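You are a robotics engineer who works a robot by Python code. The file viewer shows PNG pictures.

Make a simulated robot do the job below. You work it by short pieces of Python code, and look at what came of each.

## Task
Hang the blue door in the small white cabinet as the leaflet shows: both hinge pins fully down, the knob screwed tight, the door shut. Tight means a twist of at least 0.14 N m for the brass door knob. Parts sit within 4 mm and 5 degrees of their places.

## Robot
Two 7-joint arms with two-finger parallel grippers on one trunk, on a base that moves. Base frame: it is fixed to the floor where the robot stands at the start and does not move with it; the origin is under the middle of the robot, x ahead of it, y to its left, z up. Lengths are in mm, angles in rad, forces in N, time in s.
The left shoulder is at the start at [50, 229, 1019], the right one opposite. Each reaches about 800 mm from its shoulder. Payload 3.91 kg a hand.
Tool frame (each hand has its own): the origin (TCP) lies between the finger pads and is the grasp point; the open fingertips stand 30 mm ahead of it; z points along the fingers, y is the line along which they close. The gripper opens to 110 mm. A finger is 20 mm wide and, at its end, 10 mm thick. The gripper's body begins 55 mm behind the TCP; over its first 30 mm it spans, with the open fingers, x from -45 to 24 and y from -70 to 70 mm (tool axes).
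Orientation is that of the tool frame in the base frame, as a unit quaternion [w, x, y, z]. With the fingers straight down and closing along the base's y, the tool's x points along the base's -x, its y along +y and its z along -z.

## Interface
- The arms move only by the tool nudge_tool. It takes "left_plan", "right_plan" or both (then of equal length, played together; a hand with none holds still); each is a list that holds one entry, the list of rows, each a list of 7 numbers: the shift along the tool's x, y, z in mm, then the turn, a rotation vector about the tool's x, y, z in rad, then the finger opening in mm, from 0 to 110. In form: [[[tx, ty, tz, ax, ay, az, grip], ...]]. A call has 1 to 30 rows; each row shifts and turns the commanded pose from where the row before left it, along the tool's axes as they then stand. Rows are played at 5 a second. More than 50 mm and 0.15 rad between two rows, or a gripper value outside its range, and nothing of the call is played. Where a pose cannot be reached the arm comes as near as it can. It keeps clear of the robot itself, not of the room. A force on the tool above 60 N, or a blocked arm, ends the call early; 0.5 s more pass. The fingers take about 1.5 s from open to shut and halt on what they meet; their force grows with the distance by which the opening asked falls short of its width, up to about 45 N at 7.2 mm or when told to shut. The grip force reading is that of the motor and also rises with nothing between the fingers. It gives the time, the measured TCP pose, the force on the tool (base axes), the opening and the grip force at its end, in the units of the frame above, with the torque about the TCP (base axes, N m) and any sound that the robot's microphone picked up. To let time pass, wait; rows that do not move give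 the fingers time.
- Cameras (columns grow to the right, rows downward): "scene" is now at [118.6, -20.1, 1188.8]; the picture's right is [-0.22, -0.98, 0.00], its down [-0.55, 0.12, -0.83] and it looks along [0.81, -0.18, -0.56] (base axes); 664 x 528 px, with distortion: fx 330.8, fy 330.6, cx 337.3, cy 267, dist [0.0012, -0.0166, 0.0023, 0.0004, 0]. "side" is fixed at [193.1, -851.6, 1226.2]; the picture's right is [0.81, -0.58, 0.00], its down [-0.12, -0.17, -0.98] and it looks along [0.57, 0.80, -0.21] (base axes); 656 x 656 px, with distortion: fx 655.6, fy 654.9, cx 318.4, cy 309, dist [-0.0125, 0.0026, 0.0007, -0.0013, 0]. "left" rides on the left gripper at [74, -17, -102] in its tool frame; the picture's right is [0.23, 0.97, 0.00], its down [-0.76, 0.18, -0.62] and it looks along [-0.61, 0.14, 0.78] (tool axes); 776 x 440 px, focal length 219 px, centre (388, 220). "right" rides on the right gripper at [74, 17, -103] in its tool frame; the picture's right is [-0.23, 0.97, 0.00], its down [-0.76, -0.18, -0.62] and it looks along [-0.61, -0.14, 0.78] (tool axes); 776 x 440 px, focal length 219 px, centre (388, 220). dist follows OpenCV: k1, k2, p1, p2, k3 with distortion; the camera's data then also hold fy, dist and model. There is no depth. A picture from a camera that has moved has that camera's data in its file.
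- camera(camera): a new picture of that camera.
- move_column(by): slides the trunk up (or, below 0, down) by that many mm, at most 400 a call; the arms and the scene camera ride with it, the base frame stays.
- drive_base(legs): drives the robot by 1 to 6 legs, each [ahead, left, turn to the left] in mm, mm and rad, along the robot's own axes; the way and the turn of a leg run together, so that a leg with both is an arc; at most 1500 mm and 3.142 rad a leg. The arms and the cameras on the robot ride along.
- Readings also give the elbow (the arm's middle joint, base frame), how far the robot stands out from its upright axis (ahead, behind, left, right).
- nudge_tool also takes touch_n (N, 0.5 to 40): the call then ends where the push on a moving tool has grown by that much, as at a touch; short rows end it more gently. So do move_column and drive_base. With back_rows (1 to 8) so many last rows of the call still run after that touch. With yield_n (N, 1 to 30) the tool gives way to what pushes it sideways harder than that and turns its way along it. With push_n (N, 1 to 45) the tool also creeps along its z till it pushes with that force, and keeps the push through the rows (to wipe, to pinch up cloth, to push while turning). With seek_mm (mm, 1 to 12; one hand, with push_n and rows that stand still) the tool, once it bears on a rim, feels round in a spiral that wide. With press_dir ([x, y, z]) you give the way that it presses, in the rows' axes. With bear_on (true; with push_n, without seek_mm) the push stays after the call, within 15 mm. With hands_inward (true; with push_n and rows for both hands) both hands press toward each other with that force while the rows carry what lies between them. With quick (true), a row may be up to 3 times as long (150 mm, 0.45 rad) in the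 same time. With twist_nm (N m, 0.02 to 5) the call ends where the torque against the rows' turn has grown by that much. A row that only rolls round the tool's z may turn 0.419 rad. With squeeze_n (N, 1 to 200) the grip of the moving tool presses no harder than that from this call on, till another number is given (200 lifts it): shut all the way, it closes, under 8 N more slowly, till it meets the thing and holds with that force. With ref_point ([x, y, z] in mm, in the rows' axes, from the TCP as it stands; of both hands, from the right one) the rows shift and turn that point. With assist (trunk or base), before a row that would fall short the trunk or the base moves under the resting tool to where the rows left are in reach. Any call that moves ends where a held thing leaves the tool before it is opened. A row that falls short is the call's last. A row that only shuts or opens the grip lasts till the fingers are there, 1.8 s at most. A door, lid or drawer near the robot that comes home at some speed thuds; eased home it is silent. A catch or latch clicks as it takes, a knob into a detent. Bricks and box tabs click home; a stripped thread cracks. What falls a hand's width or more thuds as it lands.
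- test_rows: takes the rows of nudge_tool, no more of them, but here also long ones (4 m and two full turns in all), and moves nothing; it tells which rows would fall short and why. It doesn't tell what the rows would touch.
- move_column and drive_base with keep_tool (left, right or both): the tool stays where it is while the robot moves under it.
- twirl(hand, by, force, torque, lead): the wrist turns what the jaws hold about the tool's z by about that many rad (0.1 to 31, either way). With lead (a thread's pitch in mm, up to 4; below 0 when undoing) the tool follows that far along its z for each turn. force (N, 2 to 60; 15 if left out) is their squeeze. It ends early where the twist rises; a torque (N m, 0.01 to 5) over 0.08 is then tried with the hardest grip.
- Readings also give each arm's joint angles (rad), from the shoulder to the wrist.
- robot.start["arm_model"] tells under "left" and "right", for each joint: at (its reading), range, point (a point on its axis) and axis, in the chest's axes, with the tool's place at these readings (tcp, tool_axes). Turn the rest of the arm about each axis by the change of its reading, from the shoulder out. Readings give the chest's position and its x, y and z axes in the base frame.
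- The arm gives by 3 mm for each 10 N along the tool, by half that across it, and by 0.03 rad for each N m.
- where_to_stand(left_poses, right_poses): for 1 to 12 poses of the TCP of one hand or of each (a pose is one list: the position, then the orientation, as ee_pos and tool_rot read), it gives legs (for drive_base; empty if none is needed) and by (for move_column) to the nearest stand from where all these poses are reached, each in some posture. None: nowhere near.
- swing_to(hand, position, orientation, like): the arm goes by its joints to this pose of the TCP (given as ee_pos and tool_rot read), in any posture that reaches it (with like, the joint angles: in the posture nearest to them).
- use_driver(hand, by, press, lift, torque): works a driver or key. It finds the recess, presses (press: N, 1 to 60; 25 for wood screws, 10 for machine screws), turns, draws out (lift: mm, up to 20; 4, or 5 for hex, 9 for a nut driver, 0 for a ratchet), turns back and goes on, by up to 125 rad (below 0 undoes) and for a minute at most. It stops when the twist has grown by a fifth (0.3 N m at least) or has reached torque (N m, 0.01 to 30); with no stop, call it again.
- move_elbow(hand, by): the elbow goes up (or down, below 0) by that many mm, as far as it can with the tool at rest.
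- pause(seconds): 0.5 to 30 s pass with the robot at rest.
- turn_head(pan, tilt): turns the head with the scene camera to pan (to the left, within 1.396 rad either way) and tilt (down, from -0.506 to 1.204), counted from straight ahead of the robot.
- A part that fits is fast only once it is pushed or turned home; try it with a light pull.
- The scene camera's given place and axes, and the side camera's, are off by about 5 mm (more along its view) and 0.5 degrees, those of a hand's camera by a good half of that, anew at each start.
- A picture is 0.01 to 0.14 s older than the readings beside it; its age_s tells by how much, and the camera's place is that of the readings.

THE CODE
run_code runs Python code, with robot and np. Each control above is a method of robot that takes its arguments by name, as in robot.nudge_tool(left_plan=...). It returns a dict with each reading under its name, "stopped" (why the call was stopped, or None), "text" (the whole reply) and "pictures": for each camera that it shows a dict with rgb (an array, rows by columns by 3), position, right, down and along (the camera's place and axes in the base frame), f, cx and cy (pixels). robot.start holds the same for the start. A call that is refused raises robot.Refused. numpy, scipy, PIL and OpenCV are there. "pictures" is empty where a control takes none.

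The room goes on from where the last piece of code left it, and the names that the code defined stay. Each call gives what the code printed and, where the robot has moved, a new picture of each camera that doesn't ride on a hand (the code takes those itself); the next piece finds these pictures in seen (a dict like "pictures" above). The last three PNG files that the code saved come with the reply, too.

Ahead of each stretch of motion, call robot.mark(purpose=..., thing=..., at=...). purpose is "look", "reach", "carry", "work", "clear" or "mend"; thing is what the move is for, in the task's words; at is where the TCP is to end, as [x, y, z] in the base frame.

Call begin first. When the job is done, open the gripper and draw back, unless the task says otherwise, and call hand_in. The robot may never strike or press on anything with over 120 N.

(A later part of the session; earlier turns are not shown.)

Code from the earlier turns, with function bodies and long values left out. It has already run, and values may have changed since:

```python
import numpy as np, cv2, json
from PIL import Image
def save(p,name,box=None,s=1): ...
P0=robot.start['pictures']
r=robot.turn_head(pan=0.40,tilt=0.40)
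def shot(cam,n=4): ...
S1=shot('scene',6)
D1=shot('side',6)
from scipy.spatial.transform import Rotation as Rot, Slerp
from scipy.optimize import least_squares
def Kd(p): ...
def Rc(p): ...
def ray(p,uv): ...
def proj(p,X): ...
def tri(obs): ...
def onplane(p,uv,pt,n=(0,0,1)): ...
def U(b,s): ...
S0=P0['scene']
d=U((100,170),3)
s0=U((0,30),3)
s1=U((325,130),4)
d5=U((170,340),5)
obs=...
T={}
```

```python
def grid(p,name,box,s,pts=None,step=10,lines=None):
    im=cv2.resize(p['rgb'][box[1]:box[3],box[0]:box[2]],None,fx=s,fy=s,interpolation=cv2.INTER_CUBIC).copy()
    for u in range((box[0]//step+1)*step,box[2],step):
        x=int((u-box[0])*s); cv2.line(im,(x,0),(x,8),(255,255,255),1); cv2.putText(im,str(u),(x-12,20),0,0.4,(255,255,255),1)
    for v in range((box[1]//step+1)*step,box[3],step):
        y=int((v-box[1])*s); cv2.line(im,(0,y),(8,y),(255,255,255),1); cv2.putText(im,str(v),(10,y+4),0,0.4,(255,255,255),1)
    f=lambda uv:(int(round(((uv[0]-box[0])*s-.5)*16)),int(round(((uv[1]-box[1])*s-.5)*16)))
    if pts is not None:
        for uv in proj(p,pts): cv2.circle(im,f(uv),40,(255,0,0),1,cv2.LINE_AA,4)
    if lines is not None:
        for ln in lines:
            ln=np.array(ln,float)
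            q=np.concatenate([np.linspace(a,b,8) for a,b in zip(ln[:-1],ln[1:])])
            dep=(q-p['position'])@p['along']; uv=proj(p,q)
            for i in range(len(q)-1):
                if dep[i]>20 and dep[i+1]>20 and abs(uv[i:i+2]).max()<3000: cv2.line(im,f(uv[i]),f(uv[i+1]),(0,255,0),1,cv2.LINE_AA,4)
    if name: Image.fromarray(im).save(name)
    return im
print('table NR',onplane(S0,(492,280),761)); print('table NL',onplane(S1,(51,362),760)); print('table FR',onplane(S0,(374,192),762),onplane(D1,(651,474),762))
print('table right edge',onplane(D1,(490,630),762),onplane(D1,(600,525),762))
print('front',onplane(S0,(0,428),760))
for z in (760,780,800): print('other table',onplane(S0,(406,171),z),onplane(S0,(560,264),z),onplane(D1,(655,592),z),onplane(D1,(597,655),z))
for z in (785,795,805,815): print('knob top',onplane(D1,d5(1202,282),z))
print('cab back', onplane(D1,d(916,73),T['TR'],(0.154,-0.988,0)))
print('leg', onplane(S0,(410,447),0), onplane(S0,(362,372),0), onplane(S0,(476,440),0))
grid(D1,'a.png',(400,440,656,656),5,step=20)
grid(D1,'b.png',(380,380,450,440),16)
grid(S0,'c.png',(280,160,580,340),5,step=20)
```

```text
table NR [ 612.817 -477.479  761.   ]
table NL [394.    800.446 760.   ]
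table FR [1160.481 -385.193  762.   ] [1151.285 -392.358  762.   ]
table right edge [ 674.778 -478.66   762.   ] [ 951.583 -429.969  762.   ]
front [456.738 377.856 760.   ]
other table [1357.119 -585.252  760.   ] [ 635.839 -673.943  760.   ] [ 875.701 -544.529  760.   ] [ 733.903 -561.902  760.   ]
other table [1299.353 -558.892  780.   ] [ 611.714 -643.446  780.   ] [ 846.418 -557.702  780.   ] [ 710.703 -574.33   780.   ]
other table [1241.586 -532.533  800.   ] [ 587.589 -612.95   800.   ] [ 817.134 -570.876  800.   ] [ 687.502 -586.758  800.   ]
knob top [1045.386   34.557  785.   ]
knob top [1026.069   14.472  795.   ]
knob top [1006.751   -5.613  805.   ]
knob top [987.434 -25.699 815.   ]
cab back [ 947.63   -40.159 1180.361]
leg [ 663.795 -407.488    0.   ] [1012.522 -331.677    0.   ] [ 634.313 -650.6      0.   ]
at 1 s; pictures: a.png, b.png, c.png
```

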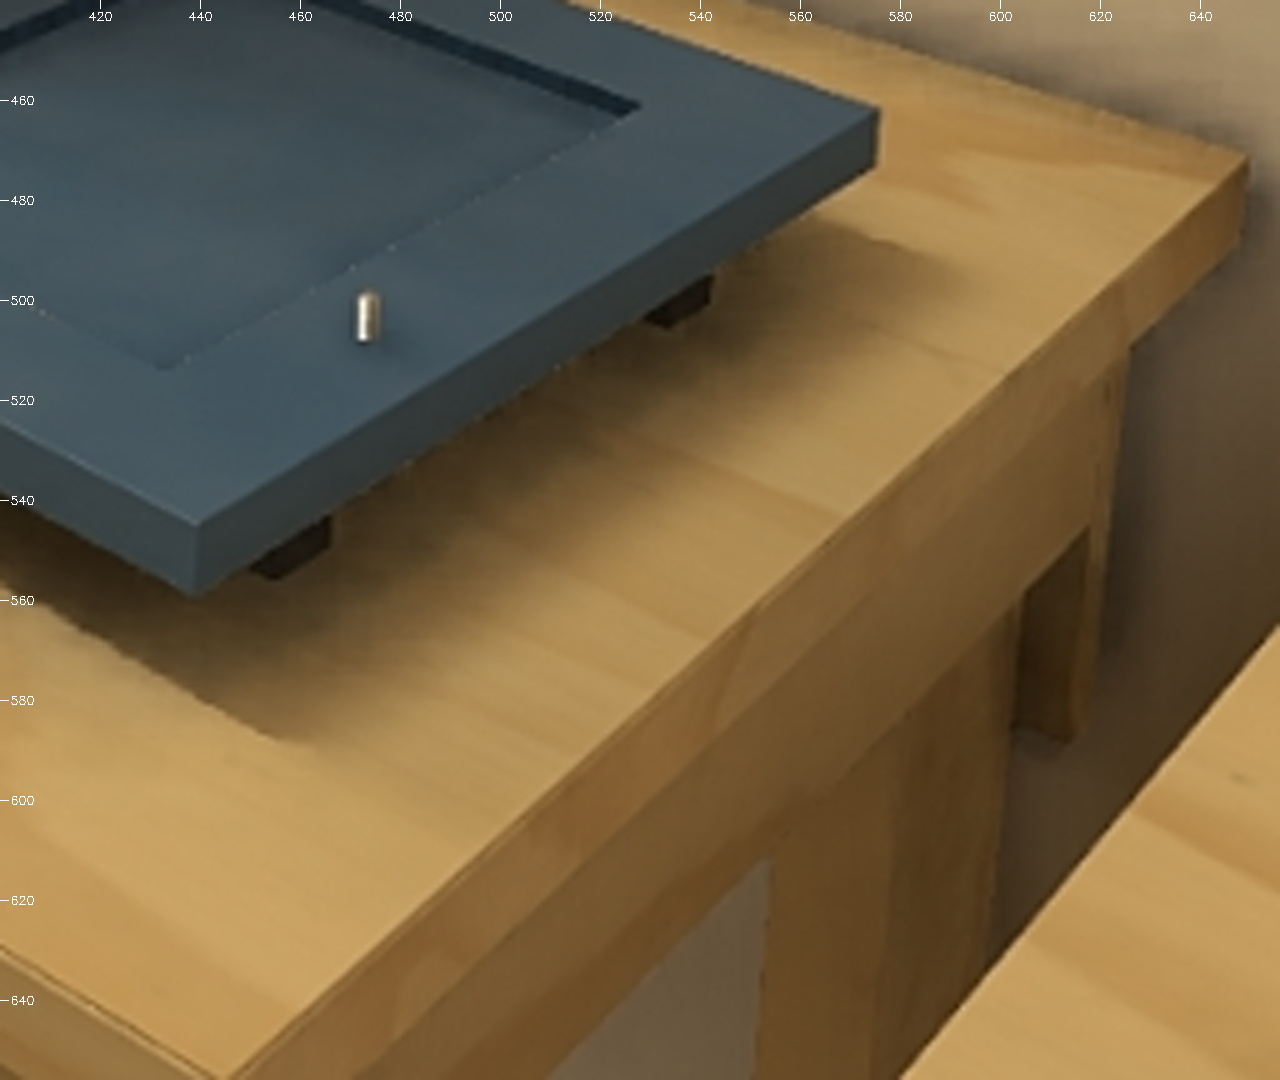

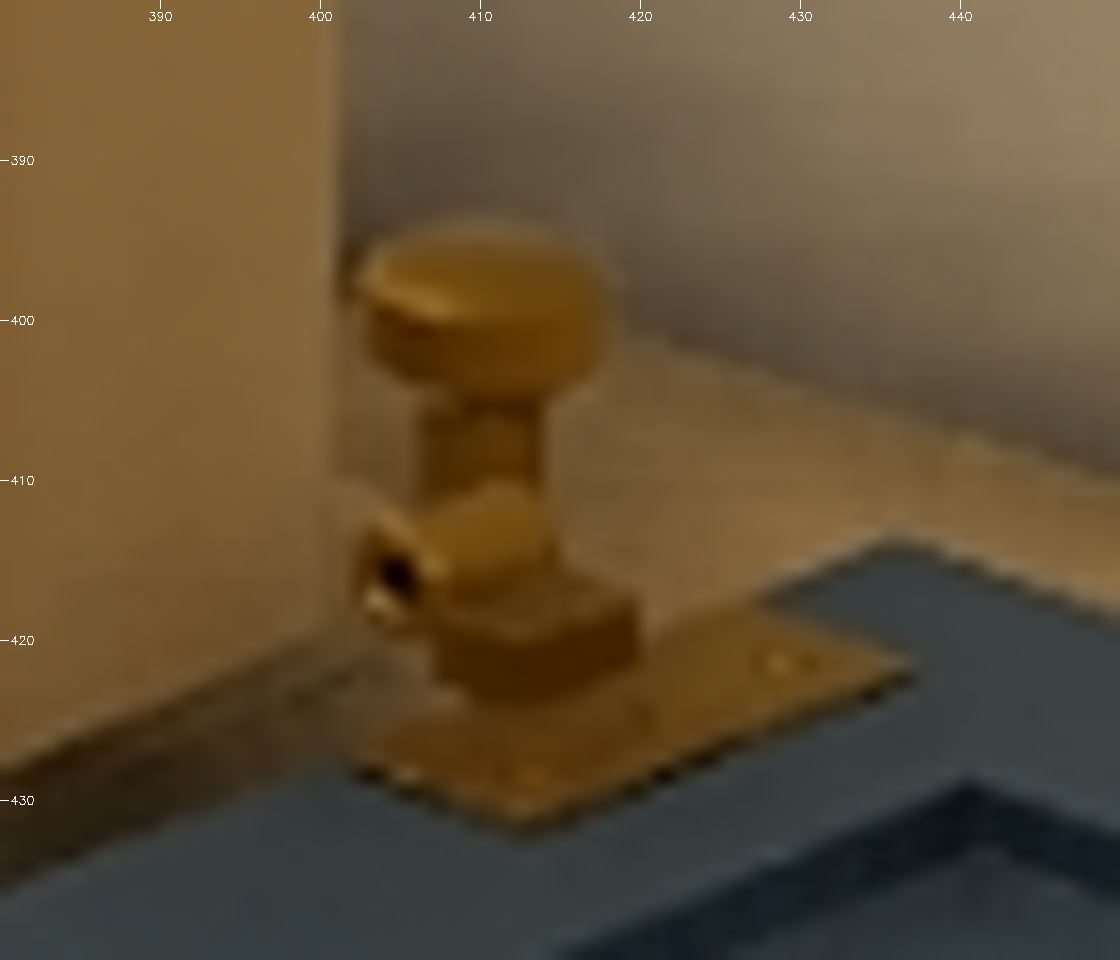

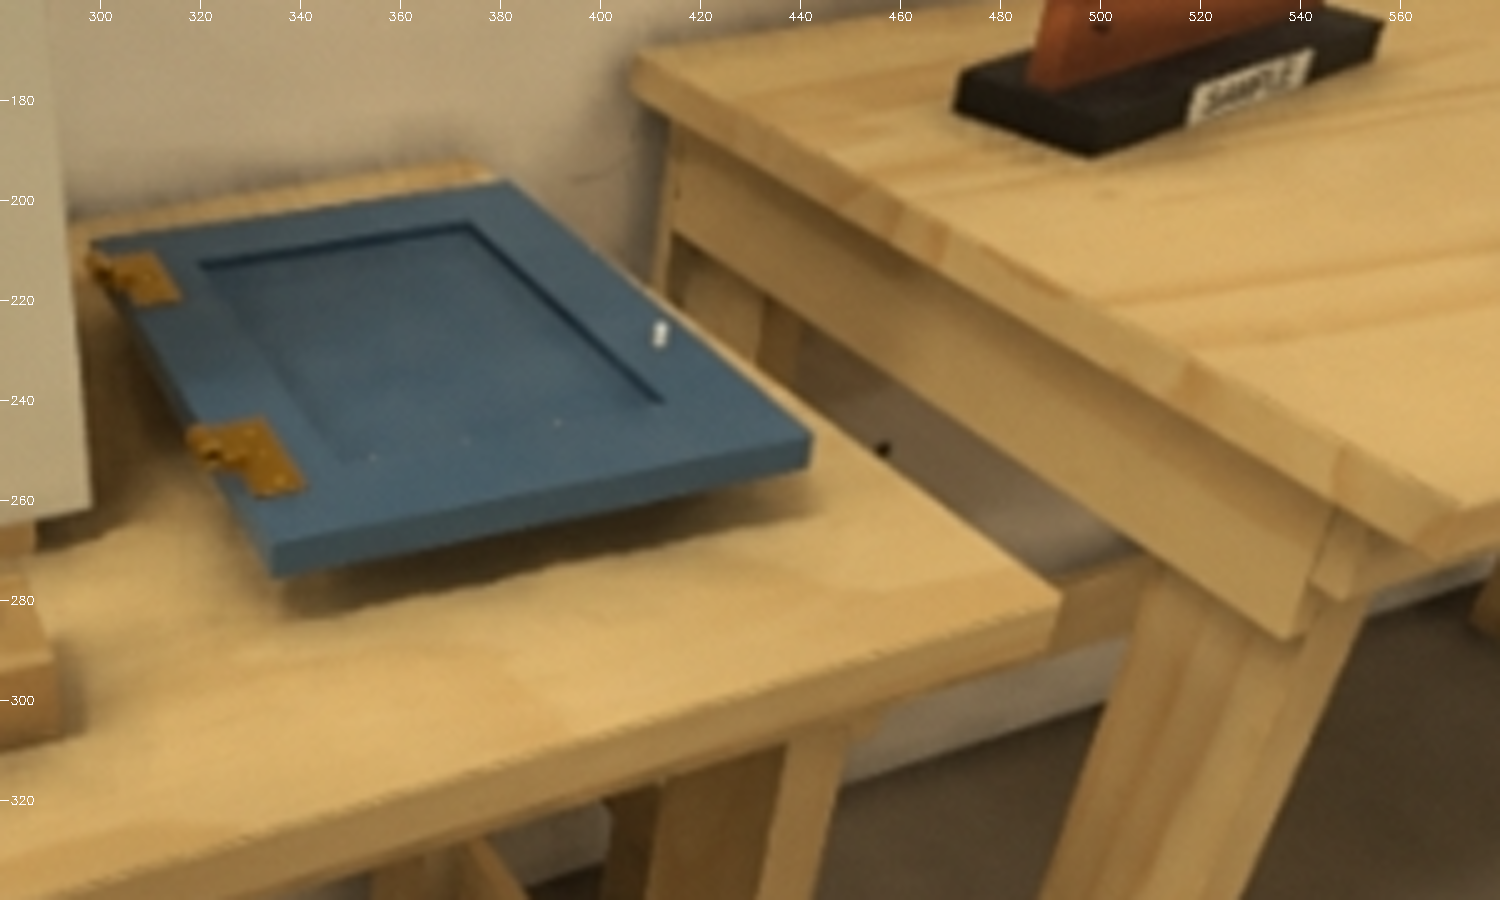

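```python
AM=robot.start['arm_model']
def q2R(q): return Rot.from_quat([q[1],q[2],q[3],q[0]]).as_matrix()
def R2q(R):
    q=Rot.from_matrix(R).as_quat(); return [float(q[3]),float(q[0]),float(q[1]),float(q[2])]
def rv(v): return Rot.from_rotvec(np.array(v,float)).as_matrix()
def Rz(a): return rv([0,0,a])
def unit(v): v=np.array(v,float); return v/np.linalg.norm(v)
def fk(h,q):
    m=AM[h]; R=np.eye(3); t=np.zeros(3); pts=[]
    for i in range(7):
        p=np.array(m['point'][i]); a=unit(m['axis'][i]); pts.append(R@p+t)
        Ri=cv2.Rodrigues(a*(q[i]-m['at'][i]))[0]; t=R@(p-Ri@p)+t; R=R@Ri
    return R@np.array(m['tcp'])+t, R@np.array(m['tool_axes']).T, np.array(pts)
def ik(h,p,R,base,q0,zc=1019.7,w=0.3):
    B=Rz(base[2]); o=np.array([base[0],base[1],zc]); pc=B.T@(np.array(p)-o); Rr=B.T@R
    rg=np.array(AM[h]['range']); q0=np.clip(q0,rg[:,0]+1e-3,rg[:,1]-1e-3)
    def f(q):
        a,b,_=fk(h,q); return np.r_[a-pc,200*cv2.Rodrigues(b.T@Rr)[0].ravel(),w*(q-q0)]
    s=least_squares(f,q0,bounds=(rg[:,0],rg[:,1])); pts=fk(h,s.x)[2]@B.T+o
    return s.x,np.linalg.norm(s.fun[:6]),pts
R0=P0['right']
print('wheels',onplane(R0,(382,33),40),onplane(R0,(470,9),40),onplane(P0['left'],(400,5),40))
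# door frame while lying: ex toward hinge (left), ey toward top (far), n up
dfar=unit((T['dFR']-T['dNR'])*[1,1,0]); dleft=np.cross([0,0,1],dfar); print(dfar,dleft,np.linalg.norm(T['dFR']-T['dNR']),np.linalg.norm(T['dNL']-T['dNR']))
def door_tool(left,top,psi):
    z=np.cos(psi)*left+np.sin(psi)*top; y=np.cross(top,left); return np.array([np.cross(y,z),y,z]).T
phi=np.radians(10); psi=np.radians(20)
Rg=door_tool(np.cos(phi)*dleft-np.sin(phi)*np.array([0,0,1]),dfar,psi)
pg=(T['dFR']+T['dNR'])/2+dleft*25; pg[2]=839
cy=0.157; cu=np.array([np.cos(cy),np.sin(cy),0]); cvv=np.array([-np.sin(cy),np.cos(cy),0]); Z=np.array([0,0,1.])
H=np.array([687,231,0.]); th=np.radians(20)
Rh=door_tool(Rz(-th)@cvv,Z,psi); ph=H+Rz(-th)@(-236*cvv+23*cu)+Z*982
def pin_tool(yaw,dn=np.radians(35)):
    z=Rz(yaw)@np.array([np.cos(dn),0,-np.sin(dn)]); y=Rz(yaw)@np.array([0,1.,0]); return np.array([np.cross(y,z),y,z]).T
def pin_pose(head,yaw): R=pin_tool(yaw); return np.array(head)-25*R[:,2],R
Lp=[pin_pose([643,-11,834],-0.25),pin_pose(H+Z*1190,cy-th/2),pin_pose(H+Z*1120,cy-th/2),pin_pose([637,49,834],-0.35),pin_pose(H+Z*980,cy-th/2),pin_pose(H+Z*920,cy-th/2)]
Rp=[(pg,Rg),(ph,Rh)]
print(robot.where_to_stand(left_poses=[list(map(float,p))+R2q(R) for p,R in Lp],right_poses=[list(map(float,p))+R2q(R) for p,R in Rp])['text'])
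def simpath(h,poses,base,q,p,R,zc=1019.7,n=8):
    for p1,R1 in poses:
        sl=Slerp([0,1],Rot.from_matrix([R,R1])); em=0
        for s in np.linspace(0,1,n+1)[1:]:
            q,e,pts=ik(h,p+(p1-p)*s,sl(s).as_matrix(),base,q,zc); em=max(em,e)
        p,R=p1,R1; print(h,q.round(2),'err %.1f max %.1f'%(e,em),'elbow',pts[3].round(),'wrist',pts[5].round())
    return q
base=(200,-120,0.157)
for h,ps in (('left',Lp),('right',Rp)):
    q=np.array(AM[h]['at']); p,R,_=fk(h,q); B=Rz(base[2])
    simpath(h,ps,base,q,B@p+[base[0],base[1],1019.7],B@R)
```

```text
wheels [ 187.754 -159.689   40.   ] [197.682 223.177  40.   ] [169.878 171.791  40.   ]
[0.994 0.108 0.   ] [-0.108  0.994  0.   ] 311.1053740467844 253.5636787447277
legs: [[225.0, -150.0, 0.0], [0.0, 0.0, 0.524]]
by: 0.0
left [ 1.87  0.55 -2.12  2.33 -2.73  1.12 -1.32] err 0.0 max 0.0 elbow [ 451.  302. 1090.] wrist [472.  33. 957.]
left [ 2.13  0.98 -1.31  1.69 -1.68  1.44 -2.57] err 0.0 max 0.0 elbow [ 330.  382. 1124.] wrist [ 511.  234. 1313.]
left [ 2.07  1.1  -1.42  1.89 -1.74  1.29 -2.48] err 0.0 max 0.0 elbow [ 307.  400. 1098.] wrist [ 511.  234. 1243.]
left [ 1.4   0.98 -1.65  2.37 -2.67  0.98 -1.93] err 0.0 max 0.0 elbow [359. 387. 986.] wrist [472. 109. 957.]
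left [ 1.6   1.25 -1.3   2.13 -2.06  1.1  -2.33] err 0.0 max 0.0 elbow [ 284.  416. 1028.] wrist [ 511.  234. 1103.]
left [ 1.49  1.28 -1.4   2.17 -2.24  0.97 -2.23] err 0.0 max 0.0 elbow [ 275.  419. 1015.] wrist [ 511.  234. 1043.]
right [ 0.76  0.45  0.22  0.93 -1.57  1.64 -3.  ] err 3.1 max 3.1 elbow [ 509. -443.  832.] wrist [ 795. -530.  872.]
right [ 0.97  0.6  -1.17  1.87 -2.45 -0.2  -2.7 ] err 0.0 max 40.3 elbow [ 531. -461.  876.] wrist [ 630. -180.  917.]
at 1 s; pictures: scene, side
```

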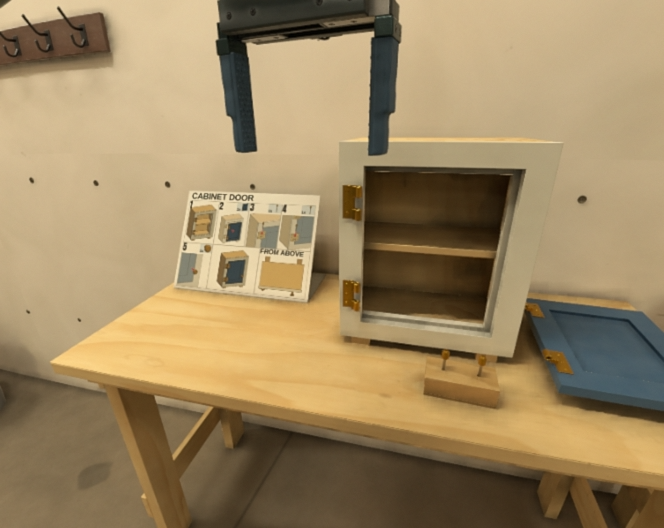

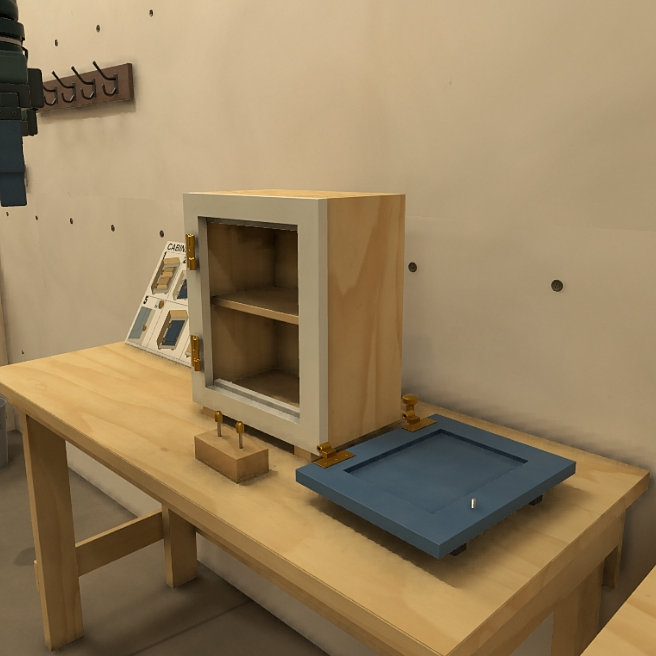

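```python
def wrap(a): return (a+np.pi)%(2*np.pi)-np.pi
def sub1(a,u,v):
    u=u-a*(a@u); v=v-a*(a@v); return np.arctan2(a@np.cross(u,v),u@v)
def dec3(a1,a2,a3,R):
    p=a3;q=R@a3;c=a1@a2
    al=(c*(a2@p)-a1@q)/(c*c-1); be=(c*(a1@q)-a2@p)/(c*c-1); n=np.cross(a1,a2); g=np.sqrt(max(0,(1-al*al-be*be-2*al*be*c)/(n@n))); out=[]
    for s in (1,-1):
        z=al*a1+be*a2+s*g*n; t2=sub1(a2,p,z); t1=sub1(a1,z,q)
        Rr=(cv2.Rodrigues(a1*t1)[0]@cv2.Rodrigues(a2*t2)[0]).T@R; e=unit(np.cross(a3,a2)); out.append(np.array([t1,t2,sub1(a3,e,Rr@e)]))
    return out
def aik(h,p,R,base,sw,zc=1019.7):
    m=AM[h]; A=[unit(a) for a in m['axis']]; Pn=np.array(m['point']); S,E,W=Pn[1],Pn[3],Pn[5]; Rt=np.array(m['tool_axes']).T
    B=Rz(base[2]); o=np.array([base[0],base[1],zc]); pc=B.T@(np.array(p)-o); Rr=B.T@R@Rt.T
    w=pc+Rr@(W-np.array(m['tcp'])); l1=np.linalg.norm(E-S); l2=np.linalg.norm(W-E); D=np.linalg.norm(w-S)
    if D>l1+l2-1: return []
    g=np.arccos((D*D-l1*l1-l2*l2)/(2*l1*l2)); d4=g-np.arccos(unit(E-S)@unit(W-E)); R4=cv2.Rodrigues(A[3]*d4)[0]; W1=E+R4@(W-E)
    n=unit(w-S); up=unit(Z-n*(n@Z)); out=np.cross(up,n)*(1 if h=='left' else -1); e=np.cos(sw)*out+np.sin(sw)*up
    n0=unit(W1-S); e0=unit((E-S)-n0*(n0@(E-S))); Rs=np.array([n,e,np.cross(n,e)]).T@np.array([n0,e0,np.cross(n0,e0)])
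    rg=np.array(m['range']); res=[]
    for a in dec3(A[0],A[1],A[2],Rs):
        for b in dec3(A[4],A[5],A[6],(Rs@R4).T@Rr):
            q=np.array(m['at'])+np.r_[a,d4,b]; mid=rg.mean(1); q=wrap(q-mid)+mid
            mg=np.minimum(q-rg[:,0],rg[:,1]-q).min()
            res.append((mg,q,B@(S+Rs@(E-S))+o,B@w+o))
    return sorted(res,key=lambda t:-t[0])
FL=Rz(np.pi)
base=(210,-130,0.25)
for nm,(p,R) in (('grasp',(pg,Rg)),('hang',(ph,Rh))):
  for fl in (0,1):
    for sw in (-30,0,30,60):
        for mg,q,e,w in aik('right',p,R@FL if fl else R,base,np.radians(sw)):
            if mg>-0.15: print(nm,fl,sw,'%.2f'%mg,q.round(2),e.round())
```

```text
grasp 0 -30 0.49 [ 0.61  0.93 -0.41  1.11  2.37 -1.23  0.02] [ 497. -545.  874.]
grasp 0 -30 -0.12 [ 0.61  0.93 -0.41  1.11 -0.77  1.23 -3.12] [ 497. -545.  874.]
grasp 0 0 0.10 [ 0.99  1.12 -1.18  1.11 -0.22  1.1   2.9 ] [ 508. -571.  943.]
grasp 0 0 -0.06 [ 0.99  1.12 -1.18  1.11  2.92 -1.1  -0.24] [ 508. -571.  943.]
grasp 0 30 0.38 [ 1.6   1.09 -2.18  1.11  0.37  1.12  2.59] [ 534. -560. 1012.]
grasp 0 30 0.09 [ 1.6   1.09 -2.18  1.11 -2.78 -1.12 -0.55] [ 534. -560. 1012.]
grasp 0 60 -0.11 [-1.26  2.27  0.27  1.11 -2.24 -1.28 -0.79] [ 567. -517. 1063.]
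grasp 0 60 -0.11 [-1.26  2.27  0.27  1.11  0.9   1.28  2.35] [ 567. -517. 1063.]
grasp 1 -30 0.78 [ 0.61  0.93 -0.41  1.11 -0.77  1.23  0.02] [ 497. -545.  874.]
grasp 1 -30 -0.12 [ 0.61  0.93 -0.41  1.11  2.37 -1.23 -3.12] [ 497. -545.  874.]
grasp 1 0 0.91 [ 0.99  1.12 -1.18  1.11 -0.22  1.1  -0.24] [ 508. -571.  943.]
grasp 1 0 -0.06 [ 0.99  1.12 -1.18  1.11  2.92 -1.1   2.9 ] [ 508. -571.  943.]
grasp 1 30 0.38 [ 1.6   1.09 -2.18  1.11  0.37  1.12 -0.55] [ 534. -560. 1012.]
grasp 1 30 0.09 [ 1.6   1.09 -2.18  1.11 -2.78 -1.12  2.59] [ 534. -560. 1012.]
grasp 1 60 -0.11 [-1.26  2.27  0.27  1.11 -2.24 -1.28  2.35] [ 567. -517. 1063.]
grasp 1 60 -0.11 [-1.26  2.27  0.27  1.11  0.9   1.28 -0.79] [ 567. -517. 1063.]
hang 0 -30 0.53 [ 0.8   0.65 -0.99  1.98  0.57  0.1   0.48] [ 545. -460.  849.]
hang 0 -30 0.29 [ 0.8   0.65 -0.99  1.98 -2.57 -0.1  -2.66] [ 545. -460.  849.]
hang 0 0 0.53 [ 1.35  0.76 -1.65  1.98  1.56  0.51 -0.25] [ 590. -474.  966.]
hang 0 0 0.11 [ 1.35  0.76 -1.65  1.98 -1.58 -0.51  2.9 ] [ 590. -474.  966.]
hang 0 30 0.29 [ 1.86  0.59 -2.28  1.98  1.79  0.95 -0.18] [ 606. -430. 1083.]
hang 0 30 0.04 [ 1.86  0.59 -2.28  1.98 -1.35 -0.95  2.97] [ 606. -430. 1083.]
hang 0 30 -0.13 [-1.28  2.55  0.86  1.98 -1.35 -0.95  2.97] [ 606. -430. 1083.]
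hang 0 30 -0.13 [-1.28  2.55  0.86  1.98  1.79  0.95 -0.18] [ 606. -430. 1083.]
hang 0 60 -0.13 [ 2.14  0.24 -2.7   1.98 -1.13 -1.37  3.12] [ 588. -339. 1169.]
hang 0 60 -0.13 [ 2.14  0.24 -2.7   1.98  2.01  1.37 -0.02] [ 588. -339. 1169.]
hang 1 -30 0.34 [ 0.8   0.65 -0.99  1.98  0.58  0.1  -2.67] [ 545. -460.  849.]
hang 1 -30 0.29 [ 0.8   0.65 -0.99  1.98 -2.57 -0.1   0.48] [ 545. -460.  849.]
hang 1 0 0.53 [ 1.35  0.76 -1.65  1.98 -1.58 -0.51 -0.25] [ 590. -474.  966.]
hang 1 0 0.11 [ 1.35  0.76 -1.65  1.98  1.56  0.51  2.9 ] [ 590. -474.  966.]
hang 1 30 0.29 [ 1.86  0.59 -2.28  1.98 -1.35 -0.95 -0.18] [ 606. -430. 1083.]
hang 1 30 0.04 [ 1.86  0.59 -2.28  1.98  1.79  0.95  2.96] [ 606. -430. 1083.]
hang 1 30 -0.13 [-1.28  2.55  0.86  1.98 -1.35 -0.95 -0.18] [ 606. -430. 1083.]
hang 1 30 -0.13 [-1.28  2.55  0.86  1.98  1.79  0.95  2.96] [ 606. -430. 1083.]
hang 1 60 -0.13 [ 2.14  0.24 -2.7   1.98 -1.13 -1.37 -0.02] [ 588. -339. 1169.]
hang 1 60 -0.13 [ 2.14  0.24 -2.7   1.98  2.01  1.37  3.12] [ 588. -339. 1169.]
at 1 s; pictures: none, as the robot has not moved
```

```python
ST=dict(r)
def upd(r,show=True,hs=('left','right')):
    ST.update({k:v for k,v in r.items() if k!='pictures'})
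    if show:
        print('t',r.get('time'),'stopped:',r['stopped'],'base',ST['robot x, y, heading'],'chest z',ST['chest position'][2])
        for h in hs:
            print(' ',h,ST[h+'_ee_pos'],ST[h+'_tool_rot'],'F',ST[h+'_ft_force'],'M',ST[h+'_moment'],'w',ST[h+'_gripper_width'],ST[h+'_finger_force'],'q',np.round(ST[h+'_joint angles'],2),'elb',np.round(ST[h+'_elbow']))
        for ln in r['text'].split('\n'):
            if ln.split(':')[0] not in robot.start: print('  >>',ln)
    return r
def leg_to(x,y,a):
    x0,y0,a0=ST['robot x, y, heading']; D=(Rz(-a0)@[x-x0,y-y0,0])[:2]; t=a-a0
    if abs(t)>1e-4: D=np.linalg.solve(np.array([[np.sin(t),np.cos(t)-1],[1-np.cos(t),np.sin(t)]])/t,D)
    return [float(D[0]),float(D[1]),float(t)]
def fl(v): return [round(float(x),1) for x in v]
robot.mark(purpose='reach',thing='blue door',at=fl(pg))
upd(robot.drive_base(legs=[leg_to(215,-135,0.25)]))
upd(robot.turn_head(pan=-0.13,tilt=0.52),False)
S2=shot('scene',6); D2=shot('side',4); L2=shot('left',4); R2=shot('right',4)
grid(S2,'a.png',(0,60,664,440),3,step=20)
grid(L2,'b.png',(0,0,776,440),2,step=40)
```

```text
t 3.6 stopped: None base [214.2, -130.4, 0.247] chest z 1018.3
  left [544.8, 123.4, 1213.2] [0.001, -0.124, 0.992, 0.0] F [1.0, -0.7, -0.2] M [-0.04, 0.02, 0.0] w 110.0 0.3 q [ 2.63  0.49 -1.9   1.3  -0.72  2.01 -2.3 ] elb [ 320.  260. 1264.]
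  right [559.7, -213.9, 1223.6] [-0.001, -0.123, 0.992, 0.0] F [0.4, -1.1, 0.4] M [-0.02, -0.03, 0.02] w 110.1 0.0 q [ 2.76  0.55 -1.88  1.47 -0.59  2.01 -2.15] elb [ 462. -460. 1271.]
at 5 s; pictures: scene, side, a.png, b.png
```

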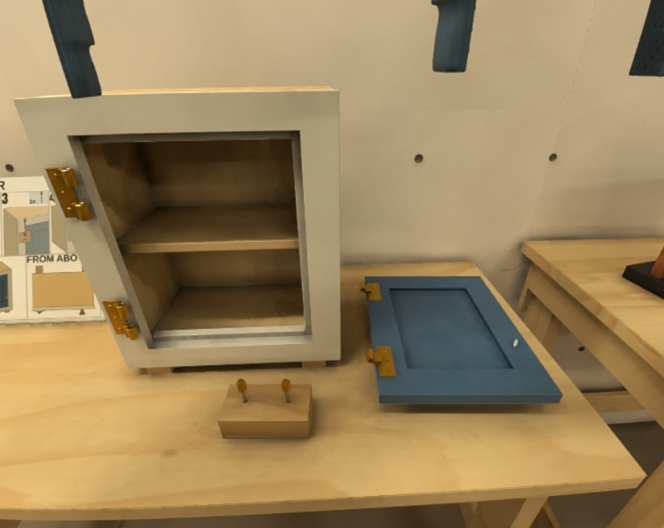

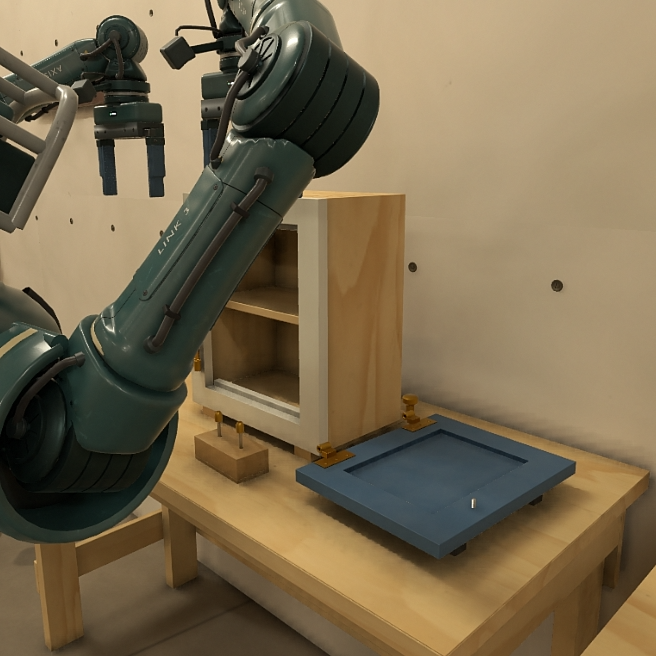

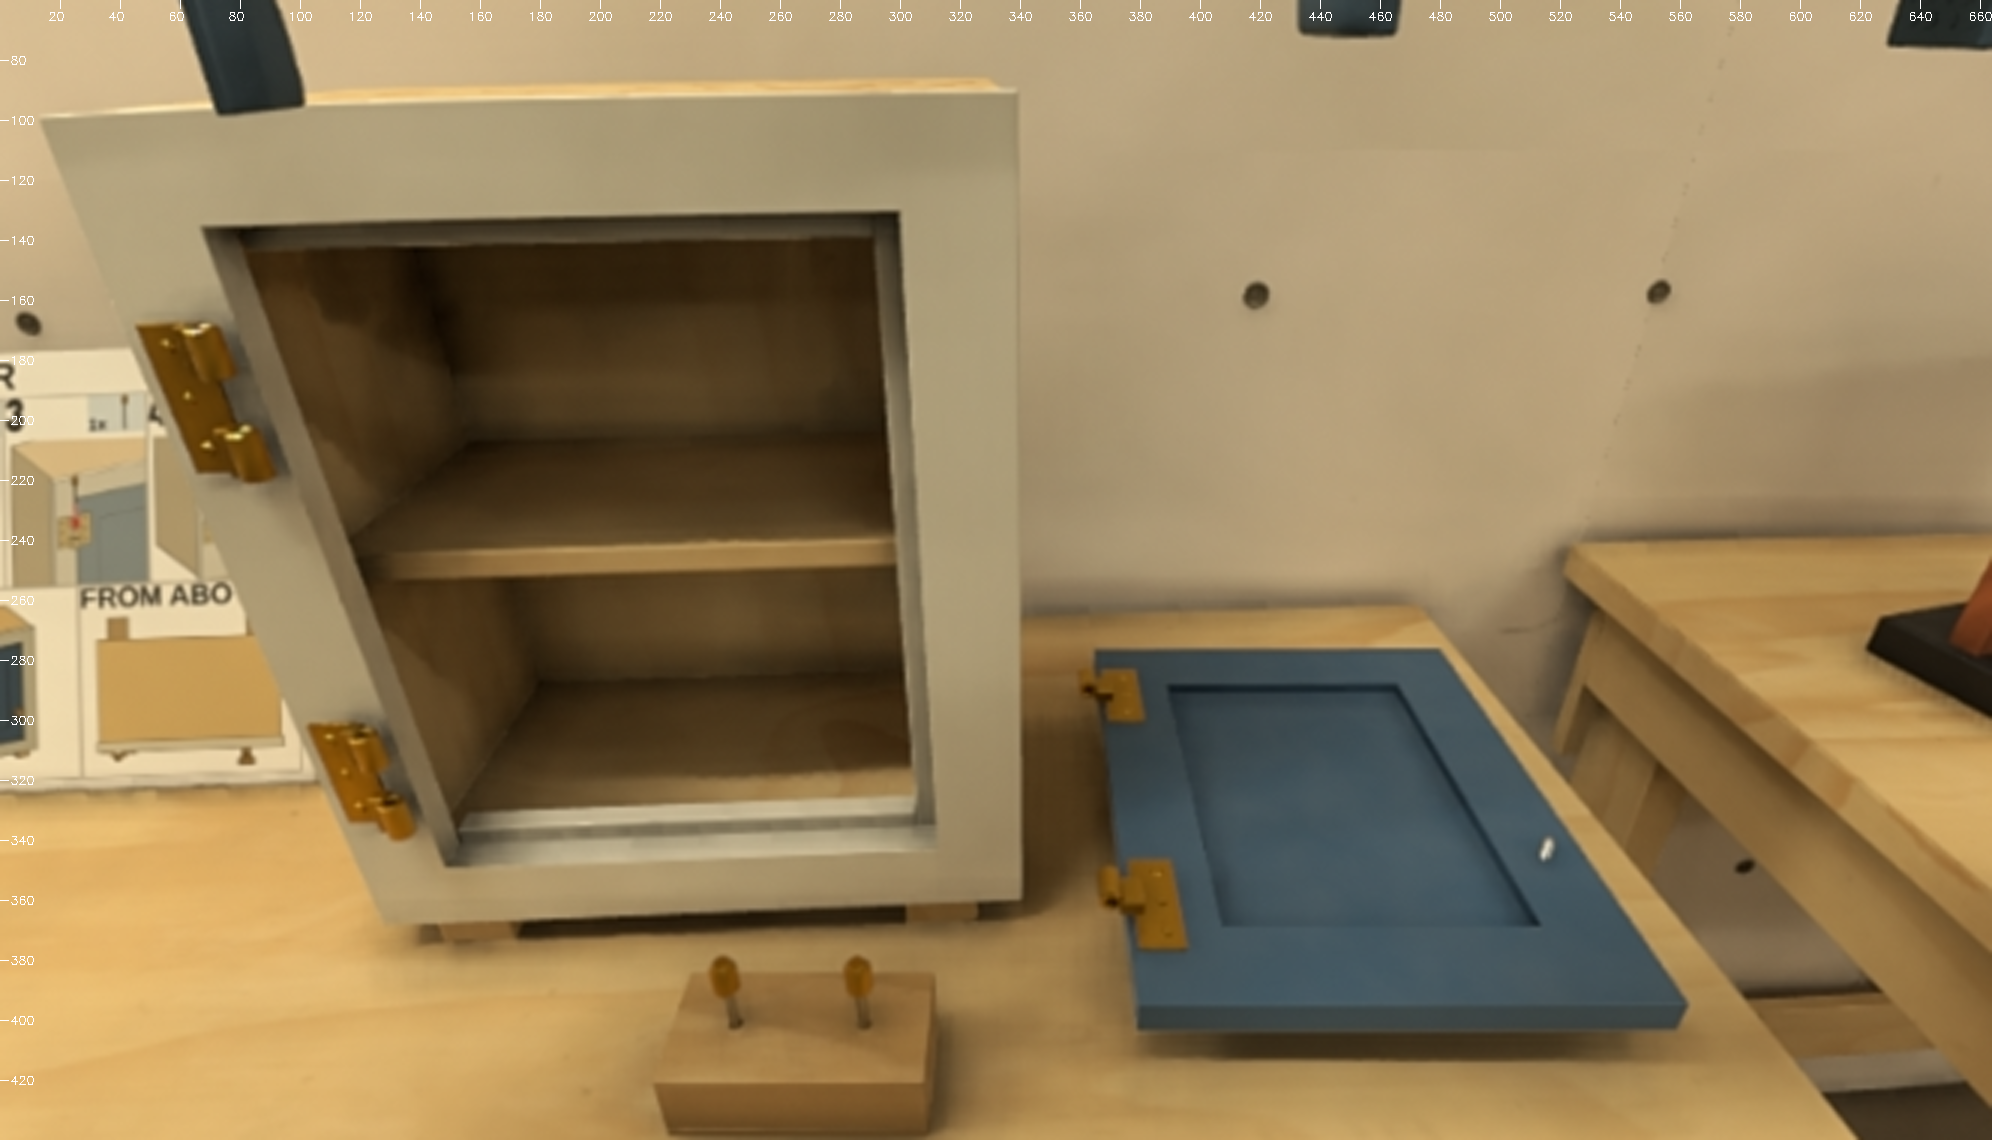

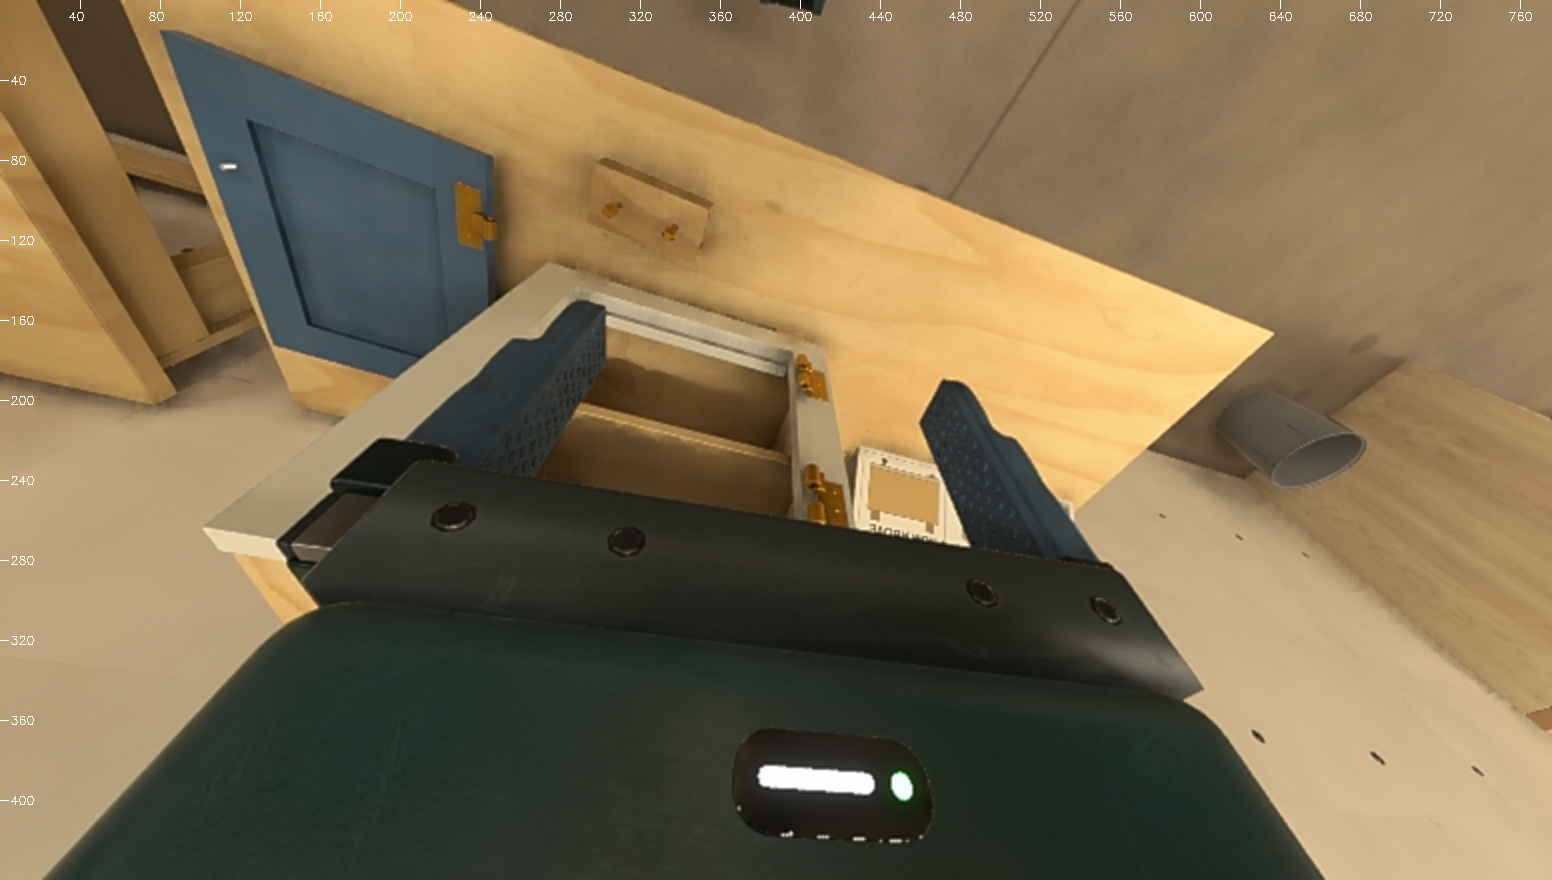

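```python
from scipy.ndimage import map_coordinates, gaussian_filter
for p,c in ((S0,'scene'),(S1,'scene'),(S2,'scene'),(D1,'side'),(D2,'side'),(L2,'left'),(R2,'right'),(P0['left'],'left'),(P0['right'],'right')): p['cam']=c
print(ST['chest position'],ST['chest axes'])
def pose(h): return np.array(ST[h+'_ee_pos'],float),q2R(ST[h+'_tool_rot'])
for h,p in (('left',L2),('right',R2)):
    t,R=pose(h); p['tcp']=(t,R); print(R.T@(p['position']-t),R.T@Rc(p))
S2['hands']=D2['hands']={h:pose(h) for h in ('left','right')}
def fingers(t,R,w):
    out=[]
    for s in (1,-1):
        out.append([t+R@np.array(a) for a in ([10,s*w/2,-40],[10,s*w/2,30],[-10,s*w/2,30],[-10,s*w/2,-40])])
        out.append([t+R@np.array(a) for a in ([10,s*w/2,30],[10,s*(w/2+10),30],[-10,s*(w/2+10),30],[-10,s*w/2,30])])
    return out
fg=fingers(*pose('left'),110)+fingers(*pose('right'),110)
a=grid(L2,None,(180,130,580,300),4,lines=fg[:4],step=20); b=grid(R2,None,(180,130,580,300),4,lines=fg[4:],step=20)
Image.fromarray(np.vstack([a,b])).save('a.png')
a=grid(S2,None,(30,0,130,120),5,lines=fg,step=20); b=grid(S2,None,(400,0,500,120),5,lines=fg,step=20); c=grid(D2,None,(80,100,230,220),5,lines=fg,step=20)
Image.fromarray(np.hstack([a,b,c])).save('b.png')
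grid(R2,'c.png',(0,0,776,440),2,step=40);
```

```text
[217.8, -134.3, 1018.9] [[0.9693, 0.2458, 0.0], [-0.2458, 0.9693, 0.0], [0.0, 0.0, 1.0]]
[  73.9    -15.562 -103.143] [[ 0.227 -0.761 -0.607]
 [ 0.974  0.177  0.142]
 [-0.    -0.623  0.782]]
[  74.682   16.002 -102.235] [[-0.227 -0.761 -0.608]
 [ 0.974 -0.177 -0.142]
 [-0.    -0.624  0.781]]
at 5 s; pictures: a.png, b.png, c.png
```

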